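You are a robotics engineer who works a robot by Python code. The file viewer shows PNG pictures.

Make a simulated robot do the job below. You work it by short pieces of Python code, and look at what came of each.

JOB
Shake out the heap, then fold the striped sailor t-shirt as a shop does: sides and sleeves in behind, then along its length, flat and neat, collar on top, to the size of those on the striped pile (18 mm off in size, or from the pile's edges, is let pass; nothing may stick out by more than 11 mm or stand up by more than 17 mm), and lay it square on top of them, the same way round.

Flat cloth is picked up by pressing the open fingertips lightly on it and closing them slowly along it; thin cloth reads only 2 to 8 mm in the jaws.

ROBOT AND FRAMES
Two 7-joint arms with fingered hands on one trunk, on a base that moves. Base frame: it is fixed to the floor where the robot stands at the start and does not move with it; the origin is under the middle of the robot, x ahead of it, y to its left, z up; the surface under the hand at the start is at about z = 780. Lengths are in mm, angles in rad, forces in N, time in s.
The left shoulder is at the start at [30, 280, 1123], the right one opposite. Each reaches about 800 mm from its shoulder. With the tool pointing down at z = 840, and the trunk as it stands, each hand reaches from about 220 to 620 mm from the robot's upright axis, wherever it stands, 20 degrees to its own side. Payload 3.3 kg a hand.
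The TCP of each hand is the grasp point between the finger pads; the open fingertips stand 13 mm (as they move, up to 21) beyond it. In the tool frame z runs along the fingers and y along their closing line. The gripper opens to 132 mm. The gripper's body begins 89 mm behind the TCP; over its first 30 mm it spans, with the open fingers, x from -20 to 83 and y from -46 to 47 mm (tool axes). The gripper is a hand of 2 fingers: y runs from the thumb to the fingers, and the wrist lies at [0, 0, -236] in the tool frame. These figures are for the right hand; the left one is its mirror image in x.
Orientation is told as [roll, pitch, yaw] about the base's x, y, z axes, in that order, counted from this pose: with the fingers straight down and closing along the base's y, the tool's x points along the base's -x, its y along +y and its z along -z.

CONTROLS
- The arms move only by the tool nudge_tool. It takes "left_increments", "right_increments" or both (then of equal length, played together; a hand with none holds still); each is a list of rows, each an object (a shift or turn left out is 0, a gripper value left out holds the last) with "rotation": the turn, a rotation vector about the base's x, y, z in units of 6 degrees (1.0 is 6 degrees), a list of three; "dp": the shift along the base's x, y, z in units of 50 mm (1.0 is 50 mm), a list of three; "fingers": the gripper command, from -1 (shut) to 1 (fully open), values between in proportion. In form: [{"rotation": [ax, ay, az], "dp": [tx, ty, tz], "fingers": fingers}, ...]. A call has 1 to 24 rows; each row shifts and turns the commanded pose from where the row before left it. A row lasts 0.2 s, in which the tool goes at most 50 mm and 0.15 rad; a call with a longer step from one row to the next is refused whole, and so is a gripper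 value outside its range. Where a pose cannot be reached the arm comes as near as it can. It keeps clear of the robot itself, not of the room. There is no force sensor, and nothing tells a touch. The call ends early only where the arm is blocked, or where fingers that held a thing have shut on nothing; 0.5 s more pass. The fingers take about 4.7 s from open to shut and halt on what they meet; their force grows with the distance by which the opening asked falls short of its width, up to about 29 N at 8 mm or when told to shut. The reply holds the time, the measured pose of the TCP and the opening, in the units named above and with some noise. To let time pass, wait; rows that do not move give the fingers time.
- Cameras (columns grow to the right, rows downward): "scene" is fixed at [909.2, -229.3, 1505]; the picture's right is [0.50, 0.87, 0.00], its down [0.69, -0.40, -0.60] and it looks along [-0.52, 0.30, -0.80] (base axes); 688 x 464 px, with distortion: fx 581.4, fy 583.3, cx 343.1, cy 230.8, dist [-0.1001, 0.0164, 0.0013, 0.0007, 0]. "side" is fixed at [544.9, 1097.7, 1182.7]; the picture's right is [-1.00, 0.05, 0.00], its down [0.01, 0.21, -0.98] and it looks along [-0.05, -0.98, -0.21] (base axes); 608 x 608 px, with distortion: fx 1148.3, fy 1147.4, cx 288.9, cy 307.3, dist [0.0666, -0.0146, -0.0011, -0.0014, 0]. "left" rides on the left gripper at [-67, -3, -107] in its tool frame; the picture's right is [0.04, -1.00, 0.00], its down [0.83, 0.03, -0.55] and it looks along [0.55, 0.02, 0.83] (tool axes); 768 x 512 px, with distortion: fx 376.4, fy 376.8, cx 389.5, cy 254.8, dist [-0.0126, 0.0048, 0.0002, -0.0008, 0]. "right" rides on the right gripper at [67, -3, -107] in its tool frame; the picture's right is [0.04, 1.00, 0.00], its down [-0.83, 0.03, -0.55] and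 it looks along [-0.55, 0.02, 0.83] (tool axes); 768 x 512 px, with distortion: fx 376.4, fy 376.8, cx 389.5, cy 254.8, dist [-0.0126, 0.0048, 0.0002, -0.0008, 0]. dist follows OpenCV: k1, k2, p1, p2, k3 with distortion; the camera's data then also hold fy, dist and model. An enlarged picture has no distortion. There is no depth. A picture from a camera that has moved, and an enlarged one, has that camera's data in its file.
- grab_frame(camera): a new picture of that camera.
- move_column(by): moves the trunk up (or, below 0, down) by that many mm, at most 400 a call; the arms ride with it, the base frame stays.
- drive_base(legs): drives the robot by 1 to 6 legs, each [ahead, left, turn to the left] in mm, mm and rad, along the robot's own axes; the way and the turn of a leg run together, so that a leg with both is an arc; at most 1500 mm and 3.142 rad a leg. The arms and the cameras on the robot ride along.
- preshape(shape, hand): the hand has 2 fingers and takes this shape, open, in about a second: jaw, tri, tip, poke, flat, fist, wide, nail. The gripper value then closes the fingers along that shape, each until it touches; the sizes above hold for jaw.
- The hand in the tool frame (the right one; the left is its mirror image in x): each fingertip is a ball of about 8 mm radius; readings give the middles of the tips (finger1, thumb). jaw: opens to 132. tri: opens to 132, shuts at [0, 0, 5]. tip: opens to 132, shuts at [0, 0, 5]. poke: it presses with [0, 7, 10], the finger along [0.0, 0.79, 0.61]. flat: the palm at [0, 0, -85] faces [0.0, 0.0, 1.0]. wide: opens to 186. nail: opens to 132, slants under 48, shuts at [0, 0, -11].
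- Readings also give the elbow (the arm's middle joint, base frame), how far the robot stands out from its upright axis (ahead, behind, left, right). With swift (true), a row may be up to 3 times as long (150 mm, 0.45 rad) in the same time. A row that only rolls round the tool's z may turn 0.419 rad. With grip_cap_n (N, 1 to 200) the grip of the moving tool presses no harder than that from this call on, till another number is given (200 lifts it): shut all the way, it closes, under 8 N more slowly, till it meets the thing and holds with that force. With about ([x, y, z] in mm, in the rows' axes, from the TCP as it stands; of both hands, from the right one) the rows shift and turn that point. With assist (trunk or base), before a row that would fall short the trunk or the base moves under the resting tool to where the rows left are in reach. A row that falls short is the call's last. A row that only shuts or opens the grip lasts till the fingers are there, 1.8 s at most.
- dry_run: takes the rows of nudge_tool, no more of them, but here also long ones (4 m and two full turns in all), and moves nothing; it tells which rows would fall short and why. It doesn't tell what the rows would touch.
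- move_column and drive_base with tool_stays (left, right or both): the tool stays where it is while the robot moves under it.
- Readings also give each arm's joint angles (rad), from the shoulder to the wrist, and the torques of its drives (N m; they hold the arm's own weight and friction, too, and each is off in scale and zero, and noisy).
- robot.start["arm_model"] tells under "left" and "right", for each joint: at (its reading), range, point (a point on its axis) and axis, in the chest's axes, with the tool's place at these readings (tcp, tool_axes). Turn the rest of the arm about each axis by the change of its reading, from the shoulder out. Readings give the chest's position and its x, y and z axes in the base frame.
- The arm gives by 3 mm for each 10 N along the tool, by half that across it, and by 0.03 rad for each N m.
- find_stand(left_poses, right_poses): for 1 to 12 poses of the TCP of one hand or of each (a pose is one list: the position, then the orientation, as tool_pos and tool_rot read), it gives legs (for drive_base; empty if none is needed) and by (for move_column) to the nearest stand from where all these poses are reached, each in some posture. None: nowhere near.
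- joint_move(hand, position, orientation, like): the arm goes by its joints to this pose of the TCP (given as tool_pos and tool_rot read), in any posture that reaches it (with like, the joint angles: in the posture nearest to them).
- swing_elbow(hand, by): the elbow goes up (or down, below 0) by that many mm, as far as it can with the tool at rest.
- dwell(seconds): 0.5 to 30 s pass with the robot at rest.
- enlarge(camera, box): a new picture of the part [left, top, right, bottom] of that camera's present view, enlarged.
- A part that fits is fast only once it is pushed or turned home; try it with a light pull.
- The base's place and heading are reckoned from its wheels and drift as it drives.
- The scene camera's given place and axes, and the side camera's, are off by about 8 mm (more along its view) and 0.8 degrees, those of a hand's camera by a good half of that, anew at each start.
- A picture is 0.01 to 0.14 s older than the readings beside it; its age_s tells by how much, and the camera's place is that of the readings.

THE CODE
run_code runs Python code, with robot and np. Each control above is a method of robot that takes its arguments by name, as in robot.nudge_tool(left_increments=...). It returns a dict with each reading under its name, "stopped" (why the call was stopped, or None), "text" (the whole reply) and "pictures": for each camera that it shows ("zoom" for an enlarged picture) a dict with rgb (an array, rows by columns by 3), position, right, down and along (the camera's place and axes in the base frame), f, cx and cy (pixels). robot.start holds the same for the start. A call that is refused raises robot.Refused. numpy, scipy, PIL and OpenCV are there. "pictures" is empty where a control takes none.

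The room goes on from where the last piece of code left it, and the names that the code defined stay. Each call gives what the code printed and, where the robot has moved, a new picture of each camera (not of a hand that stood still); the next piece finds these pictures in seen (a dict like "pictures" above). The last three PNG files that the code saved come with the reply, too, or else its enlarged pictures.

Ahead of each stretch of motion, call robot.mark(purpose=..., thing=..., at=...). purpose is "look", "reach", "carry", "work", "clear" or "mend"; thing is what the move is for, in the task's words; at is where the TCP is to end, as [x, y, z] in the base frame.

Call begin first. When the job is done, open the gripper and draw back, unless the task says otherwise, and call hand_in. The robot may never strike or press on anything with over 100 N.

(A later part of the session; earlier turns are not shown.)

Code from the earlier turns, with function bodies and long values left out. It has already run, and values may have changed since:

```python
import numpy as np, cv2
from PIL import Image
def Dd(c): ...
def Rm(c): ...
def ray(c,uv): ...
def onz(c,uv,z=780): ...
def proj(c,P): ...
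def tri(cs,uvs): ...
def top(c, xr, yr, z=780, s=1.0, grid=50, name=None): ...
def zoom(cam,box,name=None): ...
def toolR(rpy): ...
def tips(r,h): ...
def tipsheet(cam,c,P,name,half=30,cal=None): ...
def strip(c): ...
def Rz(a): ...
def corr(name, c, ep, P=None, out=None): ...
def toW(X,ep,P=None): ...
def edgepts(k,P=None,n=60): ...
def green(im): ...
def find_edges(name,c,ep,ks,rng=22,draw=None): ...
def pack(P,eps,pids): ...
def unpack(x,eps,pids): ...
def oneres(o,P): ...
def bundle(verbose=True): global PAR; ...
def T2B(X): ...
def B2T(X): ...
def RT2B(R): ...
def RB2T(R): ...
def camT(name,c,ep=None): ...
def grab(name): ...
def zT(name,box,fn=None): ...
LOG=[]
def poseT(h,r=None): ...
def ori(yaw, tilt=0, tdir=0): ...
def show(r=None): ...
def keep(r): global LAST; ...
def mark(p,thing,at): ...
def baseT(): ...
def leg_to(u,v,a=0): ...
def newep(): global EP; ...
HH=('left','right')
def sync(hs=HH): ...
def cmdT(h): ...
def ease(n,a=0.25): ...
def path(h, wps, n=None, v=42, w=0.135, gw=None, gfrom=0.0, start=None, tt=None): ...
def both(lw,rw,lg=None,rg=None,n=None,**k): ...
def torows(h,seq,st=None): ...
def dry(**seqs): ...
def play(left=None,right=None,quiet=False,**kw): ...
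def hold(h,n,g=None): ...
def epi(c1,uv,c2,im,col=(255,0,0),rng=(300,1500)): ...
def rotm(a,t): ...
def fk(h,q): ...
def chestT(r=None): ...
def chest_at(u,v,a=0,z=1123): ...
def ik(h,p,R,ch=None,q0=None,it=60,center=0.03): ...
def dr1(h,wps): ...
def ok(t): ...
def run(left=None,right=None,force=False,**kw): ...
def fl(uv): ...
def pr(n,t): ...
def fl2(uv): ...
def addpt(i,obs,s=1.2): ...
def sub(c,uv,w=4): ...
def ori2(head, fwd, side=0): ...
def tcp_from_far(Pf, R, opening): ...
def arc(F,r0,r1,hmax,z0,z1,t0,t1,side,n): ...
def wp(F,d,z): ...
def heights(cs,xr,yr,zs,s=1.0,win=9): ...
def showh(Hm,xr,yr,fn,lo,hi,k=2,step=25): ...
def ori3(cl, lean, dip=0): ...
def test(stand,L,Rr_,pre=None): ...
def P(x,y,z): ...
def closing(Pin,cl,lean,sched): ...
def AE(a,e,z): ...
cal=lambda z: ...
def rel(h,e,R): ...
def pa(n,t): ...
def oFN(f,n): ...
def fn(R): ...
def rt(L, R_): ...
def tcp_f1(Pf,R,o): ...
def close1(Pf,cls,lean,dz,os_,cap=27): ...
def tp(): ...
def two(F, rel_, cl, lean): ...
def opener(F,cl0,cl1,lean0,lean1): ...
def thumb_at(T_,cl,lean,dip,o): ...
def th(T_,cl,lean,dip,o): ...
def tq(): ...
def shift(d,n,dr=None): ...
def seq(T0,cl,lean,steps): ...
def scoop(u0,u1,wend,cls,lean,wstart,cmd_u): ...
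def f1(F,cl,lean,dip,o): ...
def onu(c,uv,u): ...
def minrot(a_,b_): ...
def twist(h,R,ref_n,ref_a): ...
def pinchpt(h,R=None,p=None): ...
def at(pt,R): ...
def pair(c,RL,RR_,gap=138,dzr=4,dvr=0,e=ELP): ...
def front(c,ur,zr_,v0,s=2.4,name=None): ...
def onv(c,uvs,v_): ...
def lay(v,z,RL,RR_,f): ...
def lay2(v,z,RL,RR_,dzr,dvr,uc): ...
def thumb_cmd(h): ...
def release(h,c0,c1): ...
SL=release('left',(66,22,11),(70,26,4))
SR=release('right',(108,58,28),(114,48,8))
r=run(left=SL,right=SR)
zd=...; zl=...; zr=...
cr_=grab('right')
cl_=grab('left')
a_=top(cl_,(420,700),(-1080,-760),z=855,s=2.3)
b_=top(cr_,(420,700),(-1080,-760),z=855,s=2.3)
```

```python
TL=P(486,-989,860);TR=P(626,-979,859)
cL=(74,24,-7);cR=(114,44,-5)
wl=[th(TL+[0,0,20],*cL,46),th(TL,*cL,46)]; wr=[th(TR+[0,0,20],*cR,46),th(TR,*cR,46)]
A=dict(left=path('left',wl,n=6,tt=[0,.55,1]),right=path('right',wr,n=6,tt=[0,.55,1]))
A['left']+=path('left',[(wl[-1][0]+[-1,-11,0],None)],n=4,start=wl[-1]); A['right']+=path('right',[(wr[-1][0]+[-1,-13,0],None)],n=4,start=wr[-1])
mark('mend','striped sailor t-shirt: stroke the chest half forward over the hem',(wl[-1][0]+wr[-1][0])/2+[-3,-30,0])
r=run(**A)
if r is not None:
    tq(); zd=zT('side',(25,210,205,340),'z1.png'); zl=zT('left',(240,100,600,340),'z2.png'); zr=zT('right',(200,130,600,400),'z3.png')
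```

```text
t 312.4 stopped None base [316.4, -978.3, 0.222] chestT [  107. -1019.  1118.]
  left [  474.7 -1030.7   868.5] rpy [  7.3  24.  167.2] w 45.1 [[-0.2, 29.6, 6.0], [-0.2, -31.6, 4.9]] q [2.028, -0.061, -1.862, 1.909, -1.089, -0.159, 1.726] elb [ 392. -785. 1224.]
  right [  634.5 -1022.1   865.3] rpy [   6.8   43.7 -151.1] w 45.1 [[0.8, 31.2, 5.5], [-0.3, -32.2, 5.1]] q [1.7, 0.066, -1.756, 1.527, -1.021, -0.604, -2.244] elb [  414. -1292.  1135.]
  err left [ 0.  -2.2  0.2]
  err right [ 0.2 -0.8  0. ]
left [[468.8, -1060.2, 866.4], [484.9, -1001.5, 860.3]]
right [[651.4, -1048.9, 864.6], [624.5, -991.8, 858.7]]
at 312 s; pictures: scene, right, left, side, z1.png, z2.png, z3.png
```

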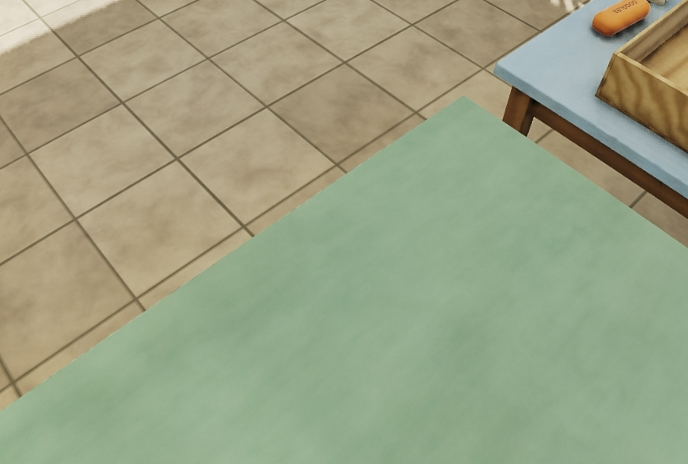

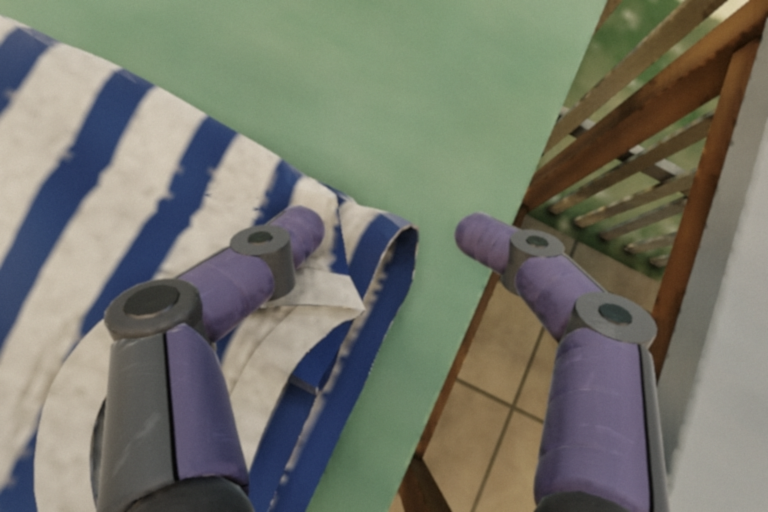

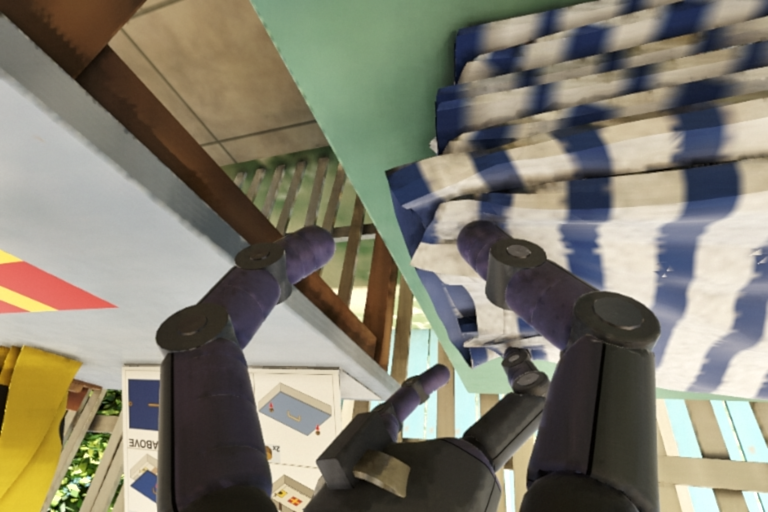

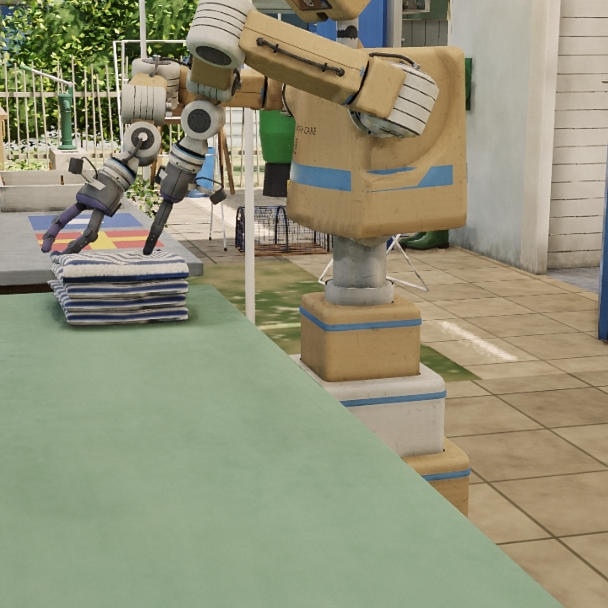

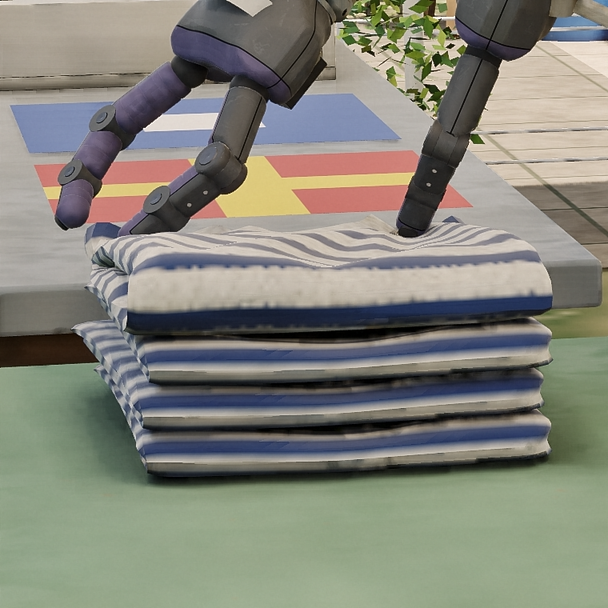

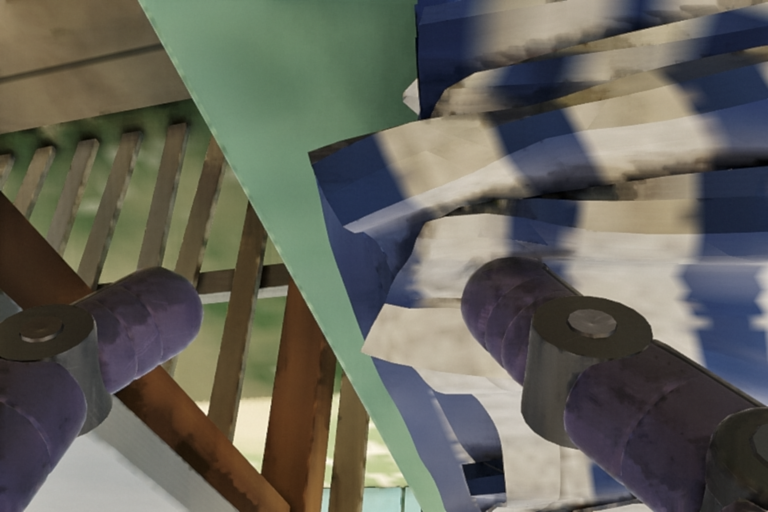

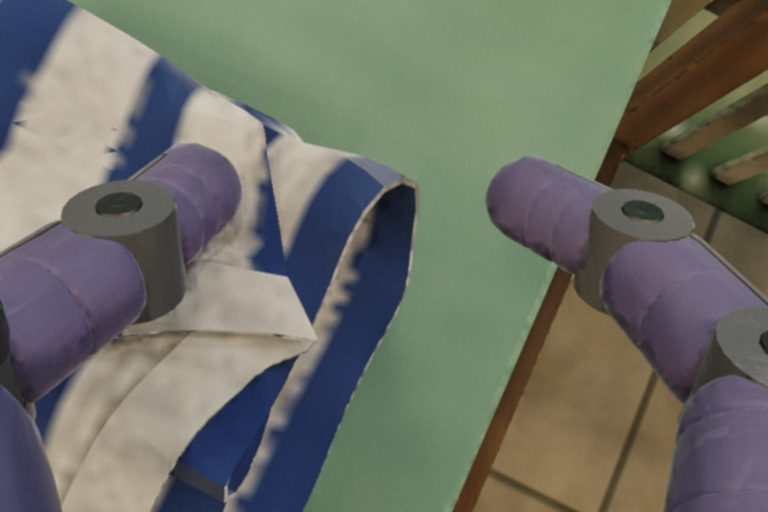

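```python
zl2=zT('left',(430,300,560,387),'z1.png')
pa('far flap end',tri([zl,zr],[(462,466),(226,492)]))
pa('near collar tip',tri([zl,zd],[(362,350),(372,215)]))
for nm,c,uv,zs in[('near hem corner',zl,(309,153),(840,846)),('near shoulder',zl,(422,228),(852,858)),('far collar tip',zr,(317,340),(852,858)),('far shoulder',zr,(263,123),(852,860)),('hem outer',zr,(408,280),(838,843)),('hem outer',zr,(305,510),(838,843)),('pile hem',zl,(418,110),(818,826))]:
    print(nm,[onz(c,[uv],z_)[0].round(1).tolist() for z_ in zs])
```

```text
far flap end           [  577.3 -1025.1   850.6] a -1071.2 e 485.8 [1.4 1.4]
near collar tip        [  503.4 -1035.4   856.4] a -1075.1 e 411.3 [0.3 0.3]
near hem corner [[461.9, -1035.2, 840.0], [456.3, -1032.7, 846.0]]
near shoulder [[471.9, -1016.5, 852.0], [464.9, -1014.9, 858.0]]
far collar tip [[609.5, -1026.2, 852.0], [609.2, -1026.1, 858.0]]
far shoulder [[643.1, -997.4, 852.0], [640.7, -998.9, 860.0]]
hem outer [[630.3, -1038.5, 838.0], [629.4, -1038.0, 843.0]]
hem outer [[578.8, -1039.6, 838.0], [579.6, -1039.1, 843.0]]
pile hem [[475.7, -1019.1, 818.0], [468.7, -1017.4, 826.0]]
at 312 s; pictures: z1.png
```

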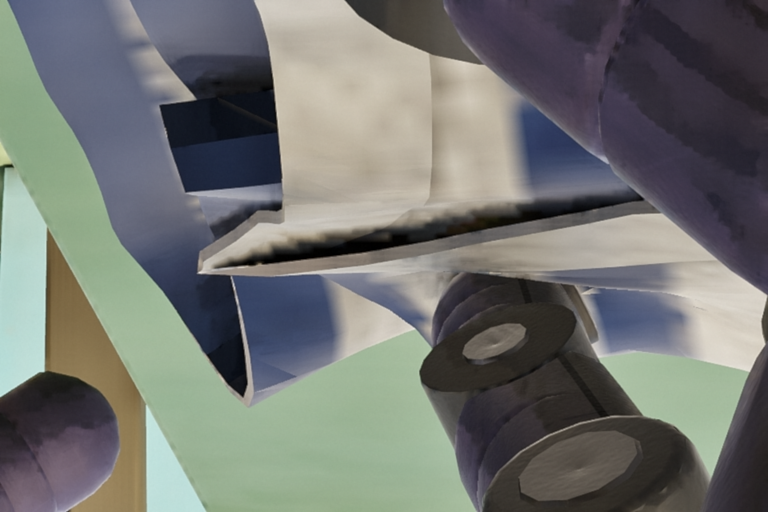

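```python
pl=cmdT('left')[0];pr_=cmdT('right')[0]
S=dict(left=path('left',[(pl+[0,0,-3],None),(pl+[-1.5,-14,-3.5],None)],n=7,tt=[0,.25,1]),right=path('right',[(pr_+[0,0,-3.5],None),(pr_+[-1.5,-21,-4],None)],n=7,tt=[0,.25,1]))
r=run(**S)
if r is not None:
    tq(); zd=zT('side',(25,210,205,340),'z1.png'); zl=zT('left',(240,100,600,340),'z2.png'); zr=zT('right',(200,130,600,400),'z3.png')
```

```text
t 314.3 stopped None base [316.4, -978.3, 0.222] chestT [  107. -1019.  1118.]
  left [  473.5 -1043.7   865.7] rpy [  7.2  24.  167.2] w 43.7 [[-0.2, 29.6, 6.0], [-0.3, -30.6, 4.6]] q [2.018, -0.106, -1.859, 1.862, -1.094, -0.154, 1.728] elb [ 391. -798. 1221.]
  right [  632.7 -1042.8   862.2] rpy [   6.5   43.7 -151.2] w 46.6 [[0.8, 31.2, 5.5], [-0.4, -32.4, 4.0]] q [1.696, 0.14, -1.766, 1.602, -1.002, -0.618, -2.253] elb [  413. -1313.  1134.]
  err left [ 0.2 -1.2  0.9]
  err right [-0.  -0.5  0.9]
left [[467.5, -1073.2, 863.6], [483.1, -1015.3, 857.9]]
right [[649.6, -1069.6, 861.3], [621.8, -1012.6, 856.4]]
at 314 s; pictures: scene, right, left, side, z1.png, z2.png, z3.png
```

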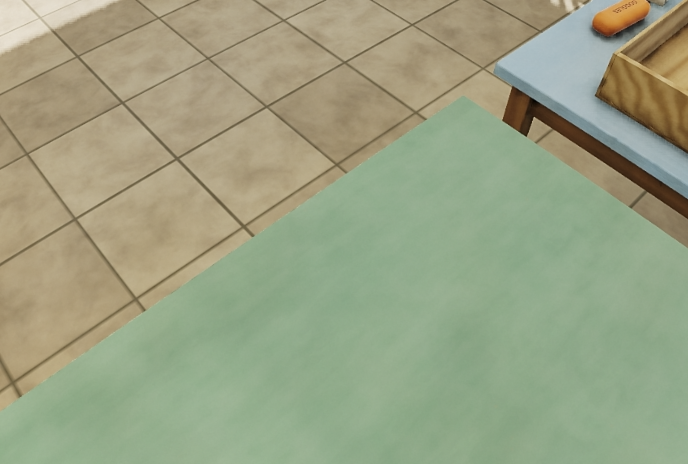

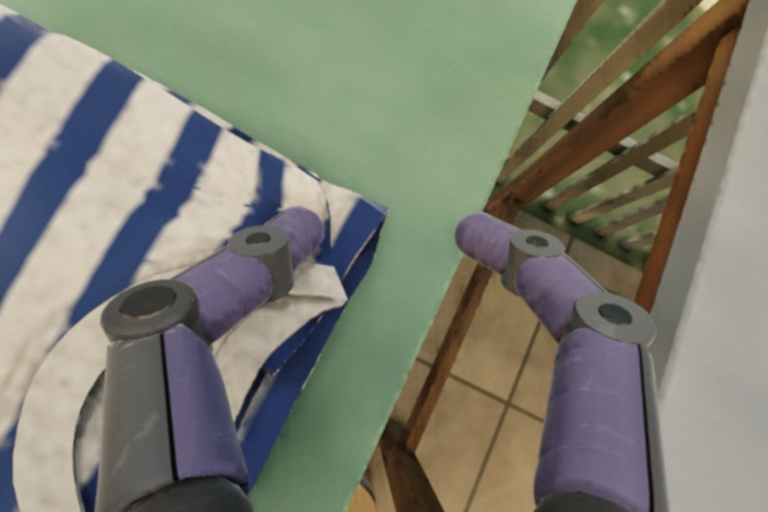

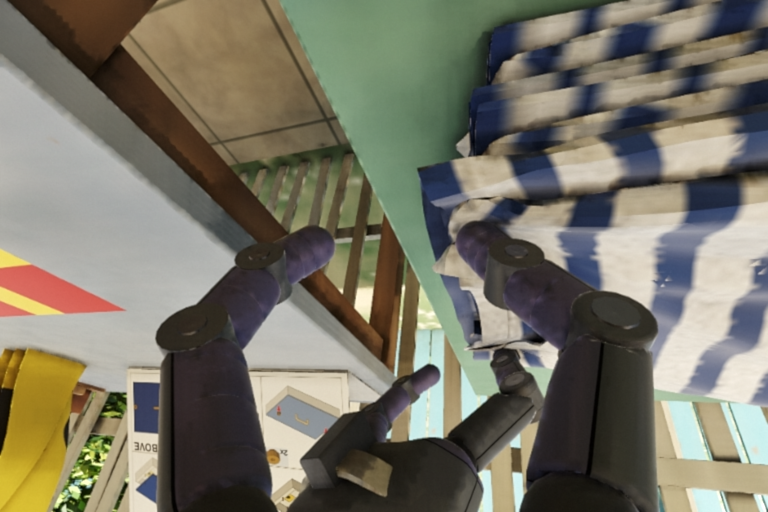

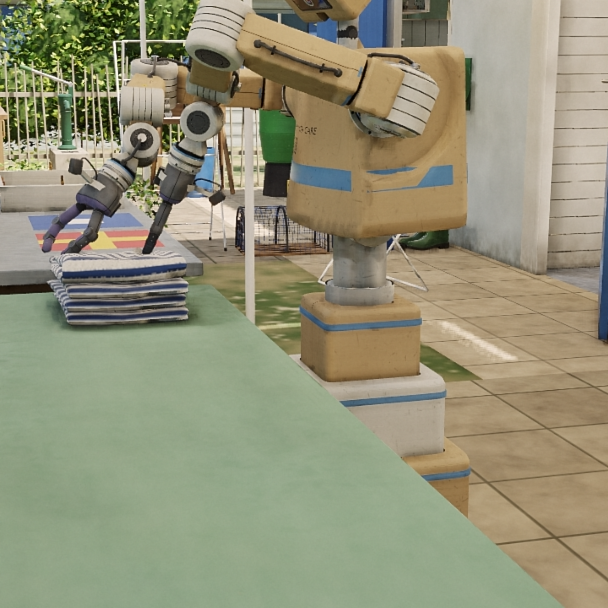

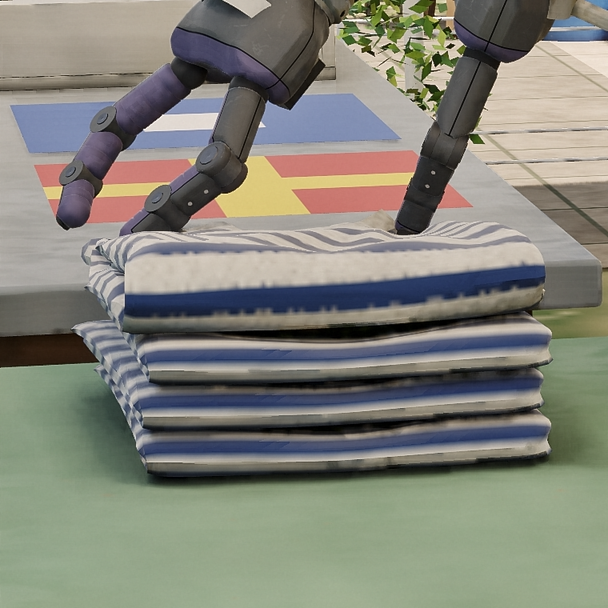

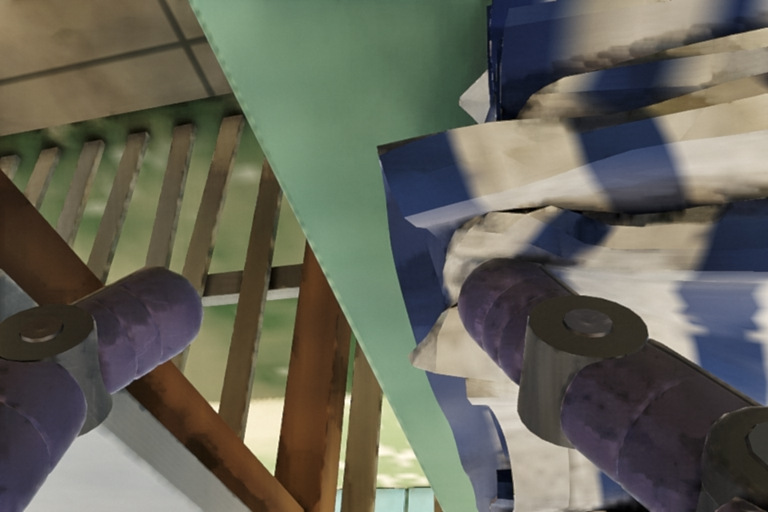

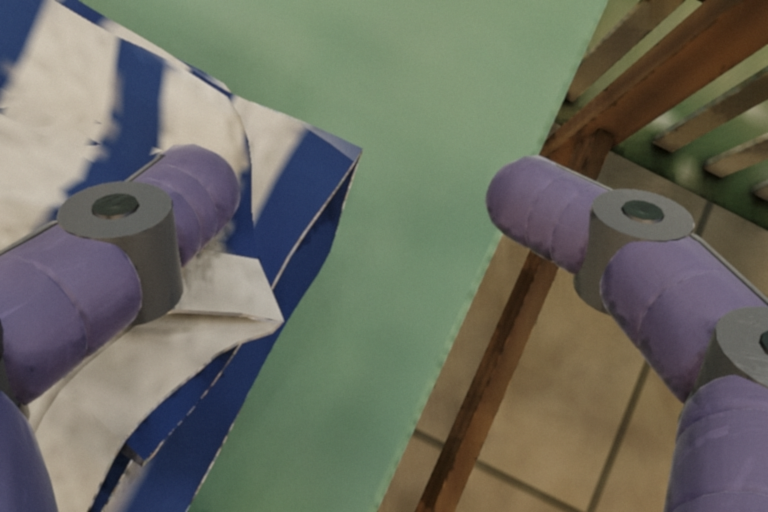

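```python
zl2=zT('left',(430,300,560,387),'z1.png')
pa('near collar tip',tri([zl,zd],[(412,364),(378,213)]))
pa('far flap end',tri([zl,zr],[(497,471),(142,461)]))
for nm,c,uv,zs in[('near hem corner',zl,(378,147),(840,846)),('near flap top',zl,(405,217),(846,852)),('near shoulder',zl,(455,232),(852,858)),('far collar tip',zr,(283,320),(852,858)),('far shoulder',zr,(232,97),(852,860)),('far hem corner',zr,(361,150),(843,852)),('hem outer',zr,(333,250),(838,843)),('hem outer',zr,(190,510),(838,843)),('back neck',zr,(90,508),(846,852))]:
    print(nm,[onz(c,[uv],z_)[0].round(1).tolist() for z_ in zs])
print(onv(zd,[(124,262),(124,322),(340,250),(340,325),(544,262),(543,303)],-800).round(1).tolist())
```

```text
near collar tip        [  500.3 -1037.5   857.6] a -1076.9 e 408.1 [0.4 0.4]
far flap end           [  574.4 -1029.2   849.9] a -1075.1 e 482.6 [0.8 0.8]
near hem corner [[458.8, -1035.1, 840.0], [453.2, -1033.4, 846.0]]
near flap top [[470.4, -1032.8, 846.0], [463.7, -1031.1, 852.0]]
near shoulder [[468.9, -1023.8, 852.0], [461.8, -1022.5, 858.0]]
far collar tip [[608.0, -1039.6, 852.0], [607.7, -1039.8, 858.0]]
far shoulder [[642.2, -1010.9, 852.0], [639.8, -1012.9, 860.0]]
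far hem corner [[647.3, -1037.7, 843.0], [644.4, -1038.1, 852.0]]
hem outer [[626.4, -1041.9, 838.0], [625.6, -1041.9, 843.0]]
hem outer [[568.0, -1039.8, 838.0], [569.2, -1039.9, 843.0]]
back neck [[562.7, -1023.7, 846.0], [564.3, -1024.5, 852.0]]
[[646.3, -800.0, 879.2], [647.4, -800.0, 852.1], [550.5, -800.0, 880.1], [551.5, -800.0, 845.8], [457.6, -800.0, 870.3], [458.4, -800.0, 851.3]]
at 314 s; pictures: z1.png
```

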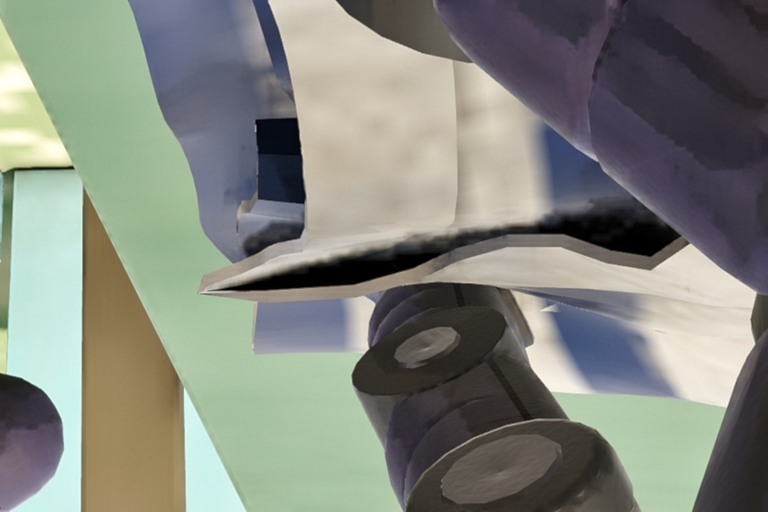

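```python
b=baseT()
for stand in[b[:2],(92,-1060)]:
  for oL_ in[(50,20,35),(45,15,30),(55,22,22),(60,25,15)]:
    L=[at(P(503,-1030,857),ori3(*oL_)),at(P(503,-1045,866),ori3(*oL_))]; R_=[at(P(607,-1032,857),ori3(118,45,38)),at(P(607,-1055,866),ori3(118,45,38))]
    print(np.round(stand),oL_,test(stand,L,R_)[:260])
for stand in[b[:2],(92,-1060)]:
  for oL_ in[(90,10,-35),(85,25,-35),(90,20,-45)]:
    print(np.round(stand),oL_,test(stand,[at(P(548,-812,856),ori3(*oL_)),at(P(548,-790,860),ori3(*oL_))],[(P(620,-1080,920),ori3(114,44,10))]*2)[:200])
```

```text
[   93. -1018.] (50, 20, 35) left hand would fall short: row 1, 2 (row 1: the arm would meet the robot's body; short by 18.0 mm and 0.489 rad; no clear posture reaches the last pose from here; it does with the base -71.0 mm ahead and -71.0 to the left; it doe
[   93. -1018.] (45, 15, 30) left hand would fall short: row 1, 2 (row 1: the arm would meet the robot's body; short by 16.0 mm and 0.401 rad; no clear posture reaches the last pose from here; it does with the base -71.0 mm ahead and -71.0 to the left; it doe
[   93. -1018.] (55, 22, 22) left hand would fall short: row 1, 2 (row 1: the arm would meet the robot's body; short by 10.0 mm and 0.209 rad; the last pose is in reach with the trunk moved by 50.0 mm; with assist the robot looks for a place from which the ro
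[   93. -1018.] (60, 25, 15) left hand would fall short: row 2 (row 2: the arm would meet the robot's body; short by 17.0 mm and 0.0 rad; the last pose is in reach with the trunk moved by 50.0 mm; with assist the robot looks for a place from which the rows ar
[   92 -1060] (50, 20, 35) left hand would fall short: row 1, 2 (row 1: the arm would meet the robot's body; short by 30.0 mm and 0.401 rad; the last pose is in reach with the trunk moved by 100.0 mm; with assist the robot looks for a place from which the r
[   92 -1060] (45, 15, 30) left hand would fall short: row 1, 2 (row 1: the arm would meet the robot's body; short by 15.0 mm and 0.209 rad; the last pose is in reach with the trunk moved by 100.0 mm; with assist the robot looks for a place from which the r
[   92 -1060] (55, 22, 22) left hand would fall short: row 2 (row 2: the arm would meet the robot's body; short by 9.0 mm and 0.0 rad; the last pose is in reach with the trunk moved by 50.0 mm; with assist the robot looks for a place from which the rows are
[   92 -1060] (60, 25, 15) every row is in reach
[   93. -1018.] (90, 10, -35) every row is in reach
[   93. -1018.] (85, 25, -35) every row is in reach
[   93. -1018.] (90, 20, -45) every row is in reach
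[   92 -1060] (90, 10, -35) every row is in reach
[   92 -1060] (85, 25, -35) every row is in reach
[   92 -1060] (90, 20, -45) every row is in reach
at 314 s; pictures: scene, side
```

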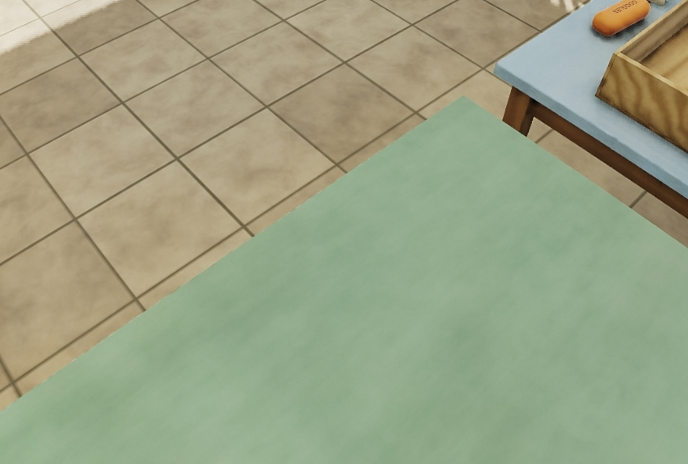

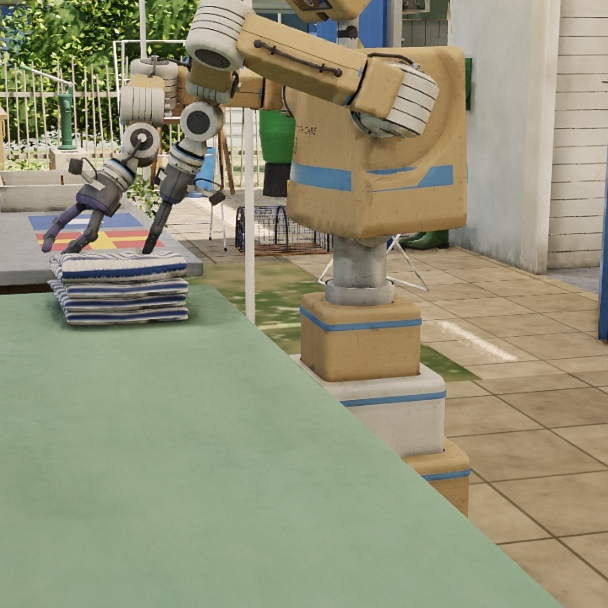

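```python
def between(F,T_,lean):
    F=np.array(F,float);T_=np.array(T_,float);d=T_-F;D=np.linalg.norm(d)
    R=ori3(np.degrees(np.arctan2(d[1],d[0])),lean,np.degrees(np.arcsin(d[2]/D))); return (F+T_)/2-R[:,2]*5,R,D-16
pl,Rl=cmdT('left');pr_,Rr=cmdT('right')
e=between((620,-1060,858),(599,-1016,884),45); print(e[2])
S=dict(left=path('left',[(pl+[0,0,16],Rl),th(P(496,-1026,876),72,26,-10,40)],n=7,gw=40,gfrom=0.4,tt=[0,.45,1]),right=path('right',[(pr_+[0,0,17],Rr),e[:2]],n=8,gw=e[2],gfrom=0.4,tt=[0,.3,1]))
mark('mend','striped sailor t-shirt: draw the collar forward over the hem',P(607,-1050,862))
r=run(**S)
if r is not None:
    tq(); zd=zT('side',(25,210,205,340),'z1.png'); zl=zT('left',(300,100,600,380),'z2.png'); zr=zT('right',(200,130,600,400),'z3.png')
```

```text
39.25395913416522
t 317.4 stopped None base [316.4, -978.3, 0.222] chestT [  107. -1020.  1118.]
  left [  485.2 -1052.8   885.7] rpy [ 10.9  25.7 166.9] w 38.1 [[0.2, 28.1, 4.7], [0.2, -29.3, 5.4]] q [2.025, -0.044, -1.827, 1.866, -1.054, -0.162, 1.655] elb [ 393. -780. 1225.]
  right [  606.6 -1042.5   873.4] rpy [ -37.1   38.8 -179.6] w 40.3 [[-0.3, 28.8, 5.5], [0.3, -28.9, 4.0]] q [1.511, 0.515, -1.623, 1.777, -0.586, -0.365, -2.36] elb [  386. -1419.  1087.]
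  err left [-0.4 -2.   0.4]
  err right [-0.4 -1.5 -0.7]
left [[478.6, -1080.5, 886.4], [496.3, -1026.8, 876.0]]
right [[620.1, -1062.1, 856.2], [597.8, -1017.1, 884.7]]
at 317 s; pictures: scene, right, left, side, z1.png, z2.png, z3.png
```

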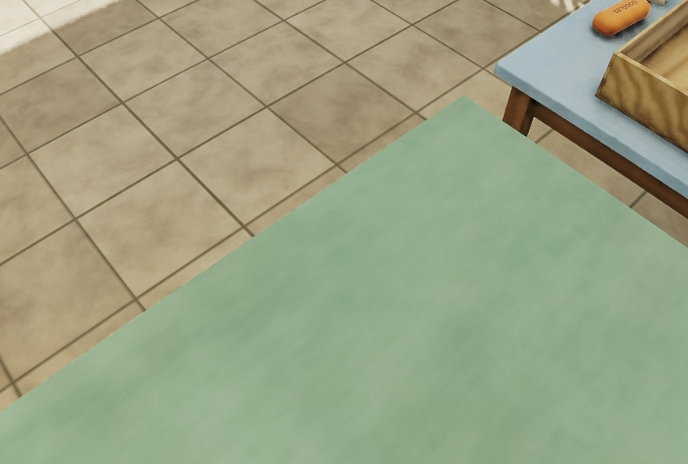

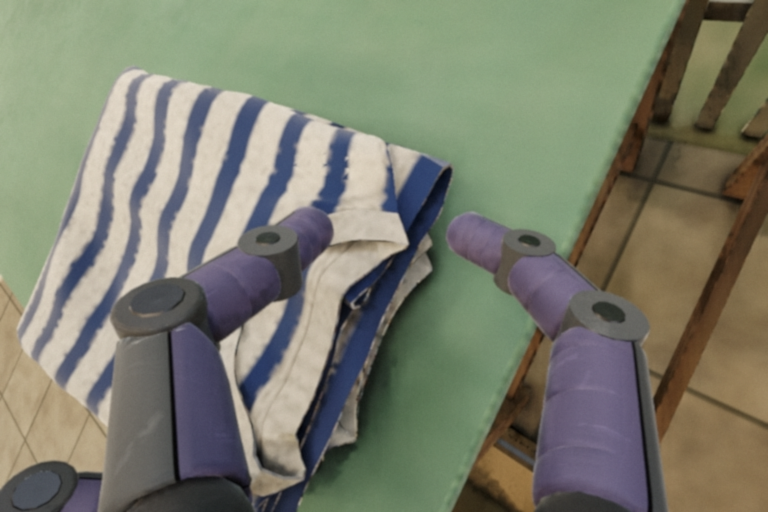

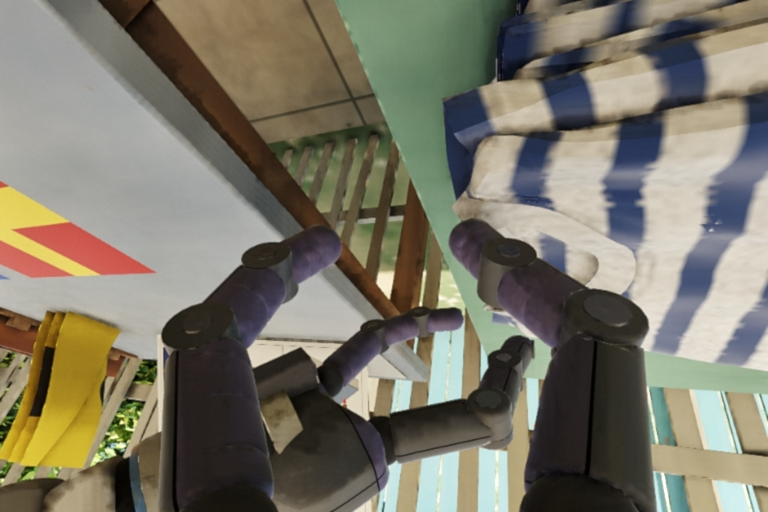

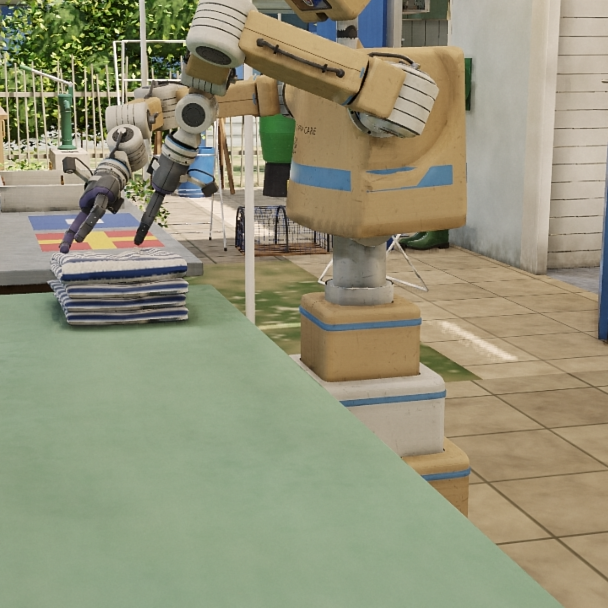

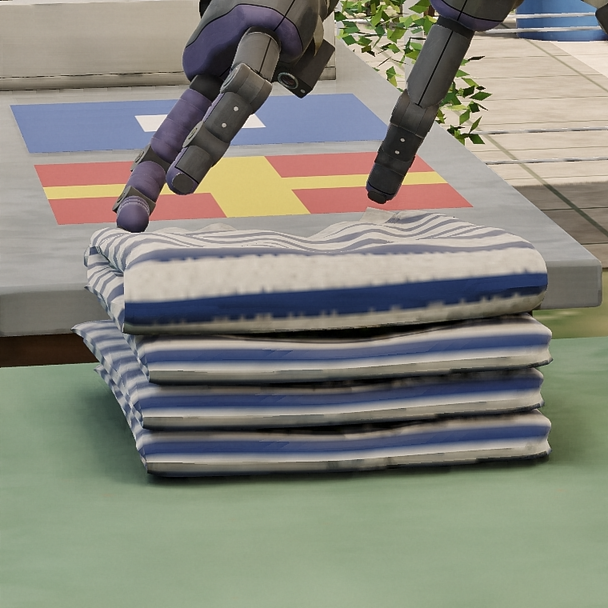

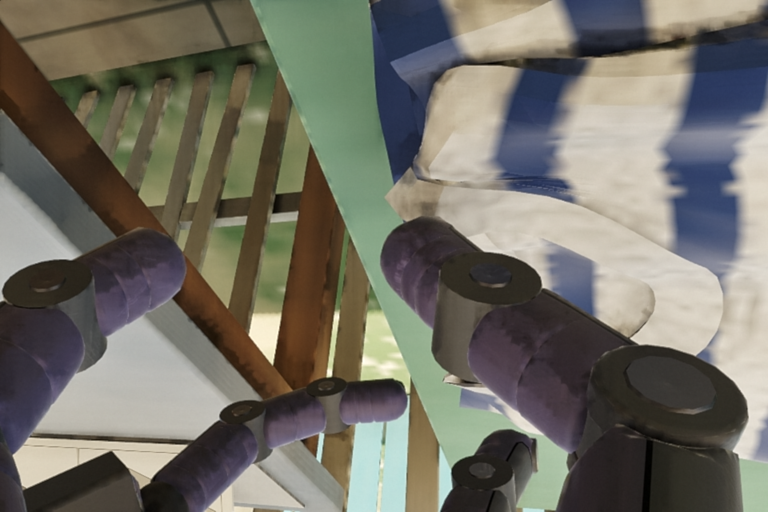

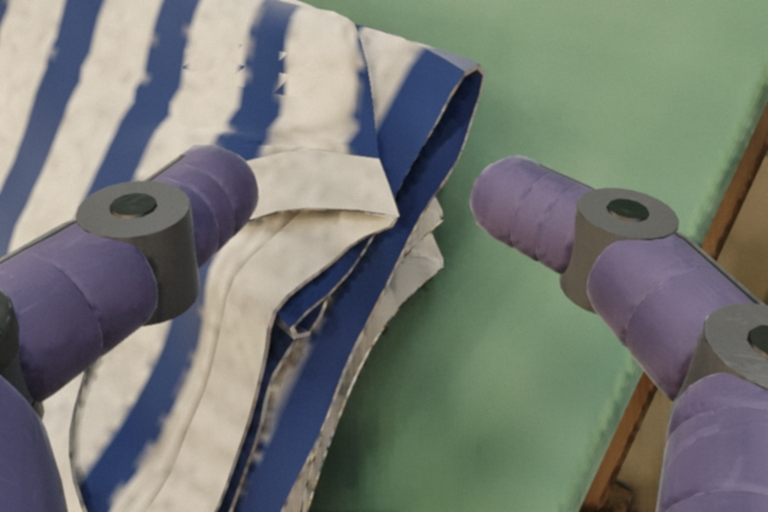

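```python
show(); tq()
cl_=grab('left'); cr_=grab('right'); cd_=grab('side')
from PIL import Image
Image.fromarray(cl_['rgb']).save('/tmp/l.png'); Image.fromarray(cr_['rgb']).save('/tmp/r.png')
zs_=zT('side',(25,210,205,340),'/tmp/s.png')
```

```text
t 317.4 stopped None base [316.4, -978.3, 0.222] chestT [  107. -1020.  1118.]
  left [  485.2 -1052.8   885.7] rpy [ 10.9  25.7 166.9] w 38.1 [[0.2, 28.1, 4.7], [0.2, -29.3, 5.4]] q [2.025, -0.044, -1.827, 1.866, -1.054, -0.162, 1.655] elb [ 393. -780. 1225.]
  right [  606.6 -1042.5   873.4] rpy [ -37.1   38.8 -179.6] w 40.3 [[-0.3, 28.8, 5.5], [0.3, -28.9, 4.0]] q [1.511, 0.515, -1.623, 1.777, -0.586, -0.365, -2.36] elb [  386. -1419.  1087.]
left [[478.6, -1080.5, 886.4], [496.3, -1026.8, 876.0]]
right [[620.1, -1062.1, 856.2], [597.8, -1017.1, 884.7]]
at 317 s; pictures: l.png, r.png, s.png
```

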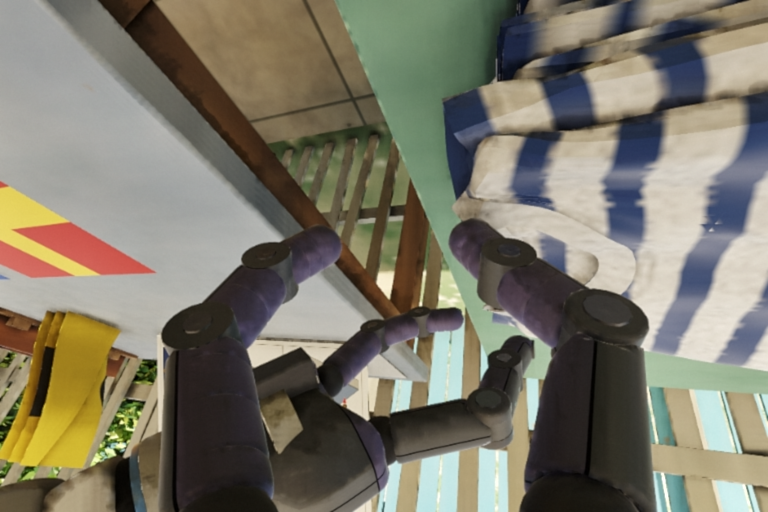

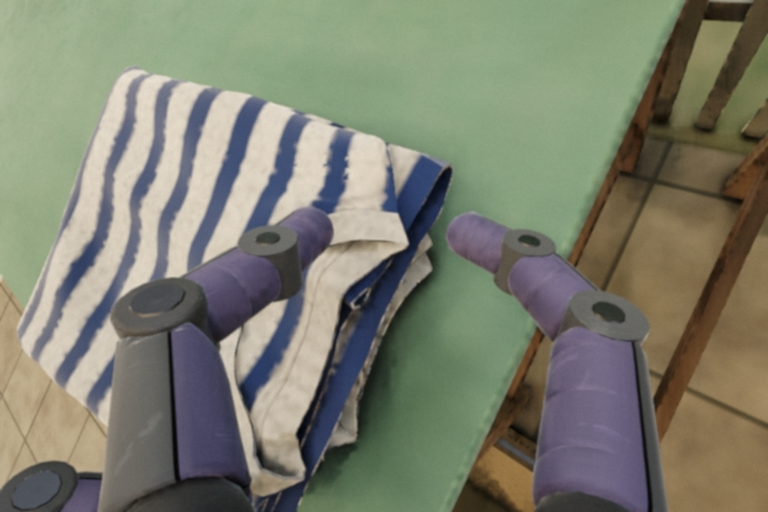

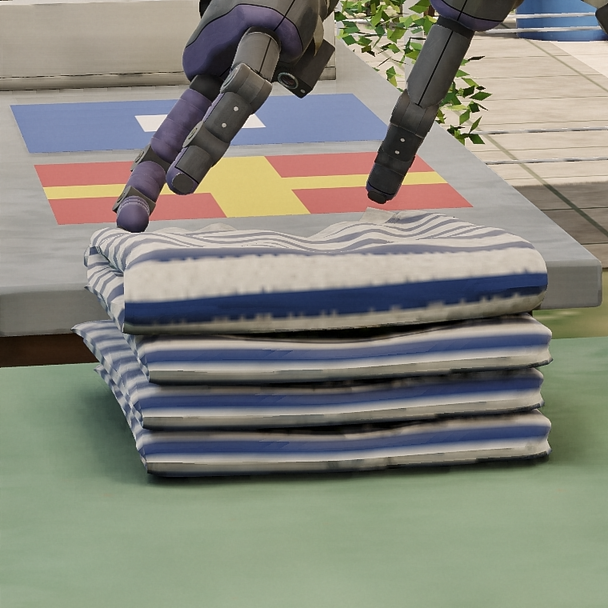

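```python
zr=zT('right',(290,110,500,320),'/tmp/zr.png')
zl=zT('left',(400,60,640,380),'/tmp/zl.png')
zr2=zT('right',(220,300,430,510),'/tmp/zr2.png')
for c in (zr,zl,zr2): print(np.round(c['position'],1), c['rgb'].shape if 'rgb' in c else c['raw']['rgb'].shape)
```

```text
[  602.2 -1107.2   983.4] (512, 768, 3)
[  377.7 -1006.4   954.6] (512, 768, 3)
[  602.2 -1107.2   983.4] (512, 768, 3)
at 317 s; pictures: zr.png, zl.png, zr2.png
```

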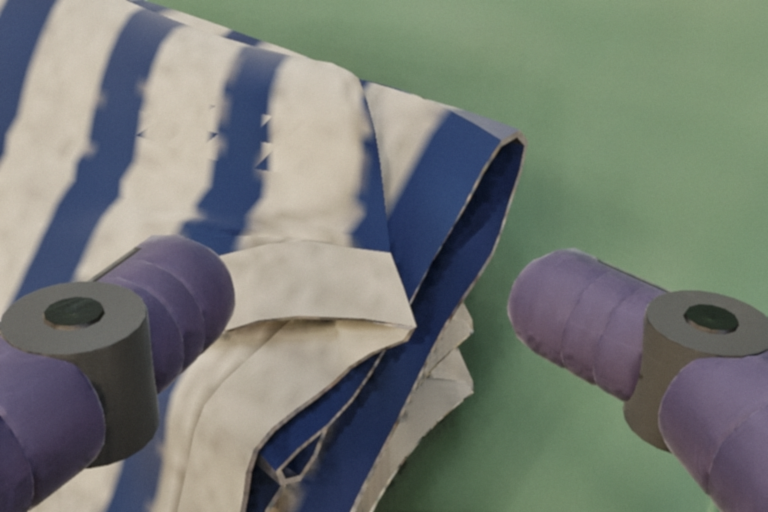

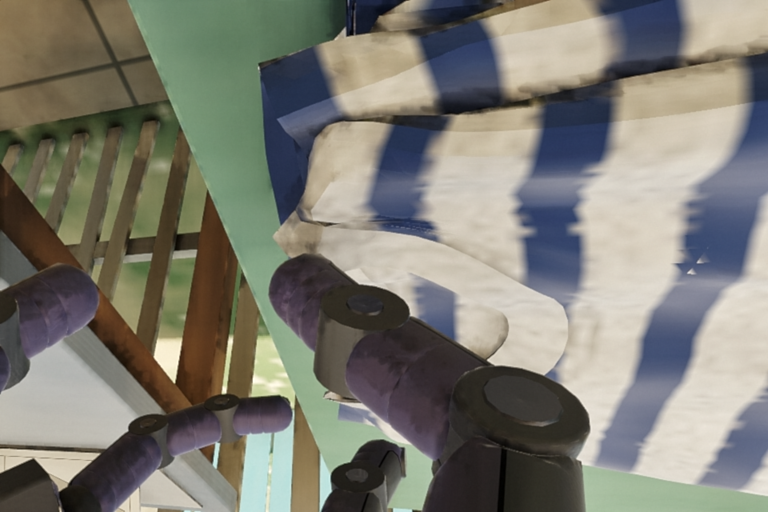

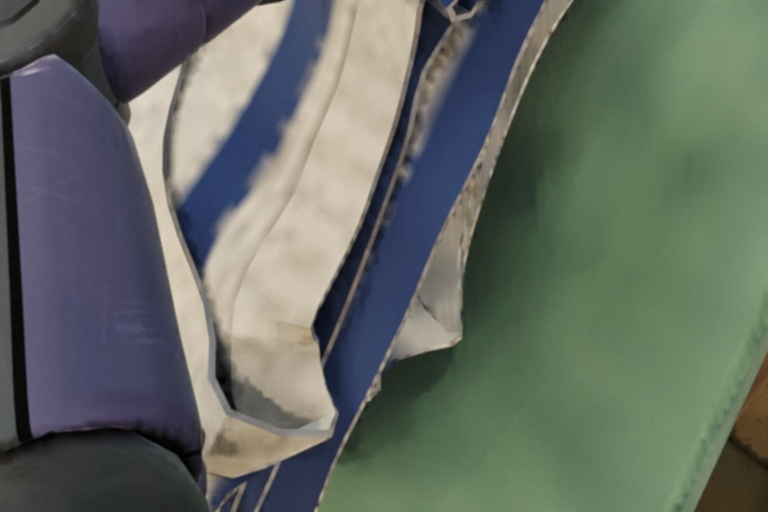

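```python
pa('far tip',tri([zr,zl],[(414,327),(325,396)]))
pa('near tip',tri([zr2,zl],[(333,432),(275,236)]))
pa('near rib base',tri([zr2,zl],[(212,472),(300,212)]))
for z in (846,850,854,858,862):
    print(z,'hem far corner',onz(zr,[(522,140),(500,142),(412,300)],z).round(1).tolist(),'shoulder',onz(zr,[(360,80),(390,252)],z).round(1).tolist())
print('pile tip',onz(zr,[(472,393),(470,325)],836).round(1).tolist(), onz(zr2,[(461,342)],836).round(1).tolist())
for z in (842,848,854): print(z,'near hem',onz(zl,[(260,67),(278,120),(330,125)],z).round(1).tolist())
cr=camT('right',cr_) if 'ep' not in cr_ else cr_
im=top(cr_,(430,680),(-1080,-770),z=856,s=3.0,grid=25,name='/tmp/t.png')
```

```text
far tip                [  607.3 -1040.3   853.9] a -1088.9 e 514.3 [0.1 0.1]
near tip               [  505.7 -1039.9   851. ] a -1079.8 e 413.2 [0.2 0.2]
near rib base          [  490.5 -1028.2   857.8] a -1066.8 e 399.0 [2.2 2.2]
846 hem far corner [[643.3, -1040.0, 846.0], [641.9, -1036.4, 846.0], [611.7, -1033.6, 846.0]] shoulder [[645.6, -1004.5, 846.0], [618.0, -1025.7, 846.0]]
850 hem far corner [[642.1, -1041.9, 850.0], [640.8, -1038.4, 850.0], [611.4, -1035.7, 850.0]] shoulder [[644.4, -1007.5, 850.0], [617.5, -1028.1, 850.0]]
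854 hem far corner [[640.9, -1043.9, 854.0], [639.6, -1040.5, 854.0], [611.2, -1037.8, 854.0]] shoulder [[643.1, -1010.5, 854.0], [617.1, -1030.4, 854.0]]
858 hem far corner [[639.7, -1045.8, 858.0], [638.5, -1042.6, 858.0], [610.9, -1040.0, 858.0]] shoulder [[641.9, -1013.5, 858.0], [616.6, -1032.8, 858.0]]
862 hem far corner [[638.5, -1047.8, 862.0], [637.3, -1044.6, 862.0], [610.6, -1042.1, 862.0]] shoulder [[640.6, -1016.5, 862.0], [616.1, -1035.2, 862.0]]
pile tip [[601.5, -1046.5, 836.0], [612.2, -1040.8, 836.0]] [[523.3, -1047.6, 836.0]]
842 near hem [[458.6, -1034.3, 842.0], [473.7, -1033.4, 842.0], [477.7, -1021.9, 842.0]]
848 near hem [[454.3, -1032.8, 848.0], [468.6, -1032.0, 848.0], [472.3, -1021.1, 848.0]]
854 near hem [[450.0, -1031.3, 854.0], [463.5, -1030.5, 854.0], [467.0, -1020.3, 854.0]]
at 317 s; pictures: t.png
```

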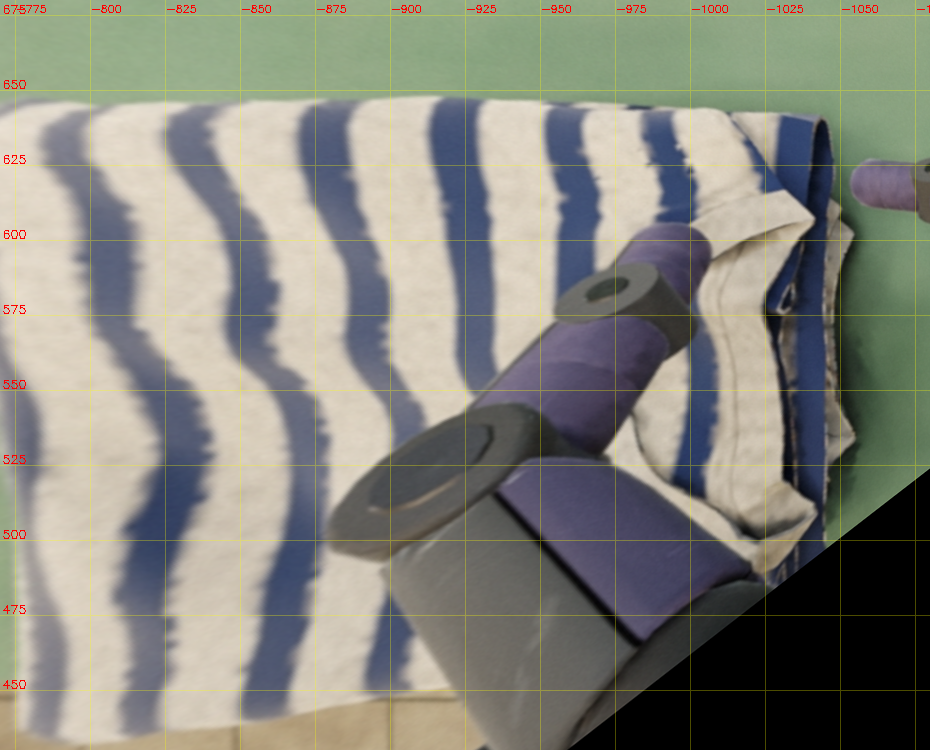

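```python
print(type(LOG),len(LOG)); 
for e in LOG[-8:]:
    if isinstance(e,dict):
        try:
            print(round(e.get('time',e.get('t',0)),1),[[B2T(t).round(1).tolist() for t in tips(e,h)] for h in HH])
        except Exception as ex: print(list(e.keys()),ex)
    else: print(str(e)[:300])
import glob,os
fs=sorted(glob.glob('/tmp/*.png'),key=os.path.getmtime)[-25:]; print(fs)
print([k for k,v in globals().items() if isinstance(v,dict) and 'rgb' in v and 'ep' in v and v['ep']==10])
```

```text
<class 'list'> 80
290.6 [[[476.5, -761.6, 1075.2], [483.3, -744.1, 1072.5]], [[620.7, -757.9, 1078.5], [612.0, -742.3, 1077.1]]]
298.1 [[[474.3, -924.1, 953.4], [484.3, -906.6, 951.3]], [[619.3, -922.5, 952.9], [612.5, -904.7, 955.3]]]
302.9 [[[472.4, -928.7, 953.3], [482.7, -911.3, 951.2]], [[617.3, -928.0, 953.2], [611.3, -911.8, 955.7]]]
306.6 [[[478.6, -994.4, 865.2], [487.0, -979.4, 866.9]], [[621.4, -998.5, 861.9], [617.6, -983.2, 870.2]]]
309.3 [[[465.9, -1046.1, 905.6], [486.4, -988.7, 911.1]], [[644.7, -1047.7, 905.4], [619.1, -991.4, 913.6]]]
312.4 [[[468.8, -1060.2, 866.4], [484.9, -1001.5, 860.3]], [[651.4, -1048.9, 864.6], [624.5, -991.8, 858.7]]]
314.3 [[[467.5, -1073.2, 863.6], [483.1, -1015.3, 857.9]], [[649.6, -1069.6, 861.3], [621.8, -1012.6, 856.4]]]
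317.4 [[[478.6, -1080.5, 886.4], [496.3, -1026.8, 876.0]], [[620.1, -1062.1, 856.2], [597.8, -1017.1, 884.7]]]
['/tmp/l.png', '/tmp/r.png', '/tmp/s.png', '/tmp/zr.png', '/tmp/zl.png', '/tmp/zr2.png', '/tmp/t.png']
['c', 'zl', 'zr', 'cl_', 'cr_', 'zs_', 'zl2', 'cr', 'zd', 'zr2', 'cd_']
at 317 s; pictures: none, as the robot has not moved
```

```python
b=baseT(); print(b)
for lean in (0,15,30,45):
    for dip in (-75,-65,-55,-40,-25):
        p,R=th((555,-790,843),90,lean,dip,40)
        mid=(np.array([510,-900,945.]),ori3(82,lean*0.5+13,(dip-10)/2))
        s=path('left',[mid,(p+[0,30,25],R),(p,R)],n=20)
        t=dry(left=s); print(lean,dip,ok(t), '' if ok(t) else t[:160].replace('\n',' '))
```

```text
[ 9.32317996e+01 -1.01805853e+03 -7.32502593e-03]
0 -75 True 
0 -65 True 
0 -55 True 
0 -40 True 
0 -25 True 
15 -75 True 
15 -65 True 
15 -55 True 
15 -40 True 
15 -25 True 
30 -75 True 
30 -65 True 
30 -55 True 
30 -40 True 
30 -25 True 
45 -75 True 
45 -65 True 
45 -55 True 
45 -40 True 
45 -25 True
at 317 s; pictures: scene, side
```

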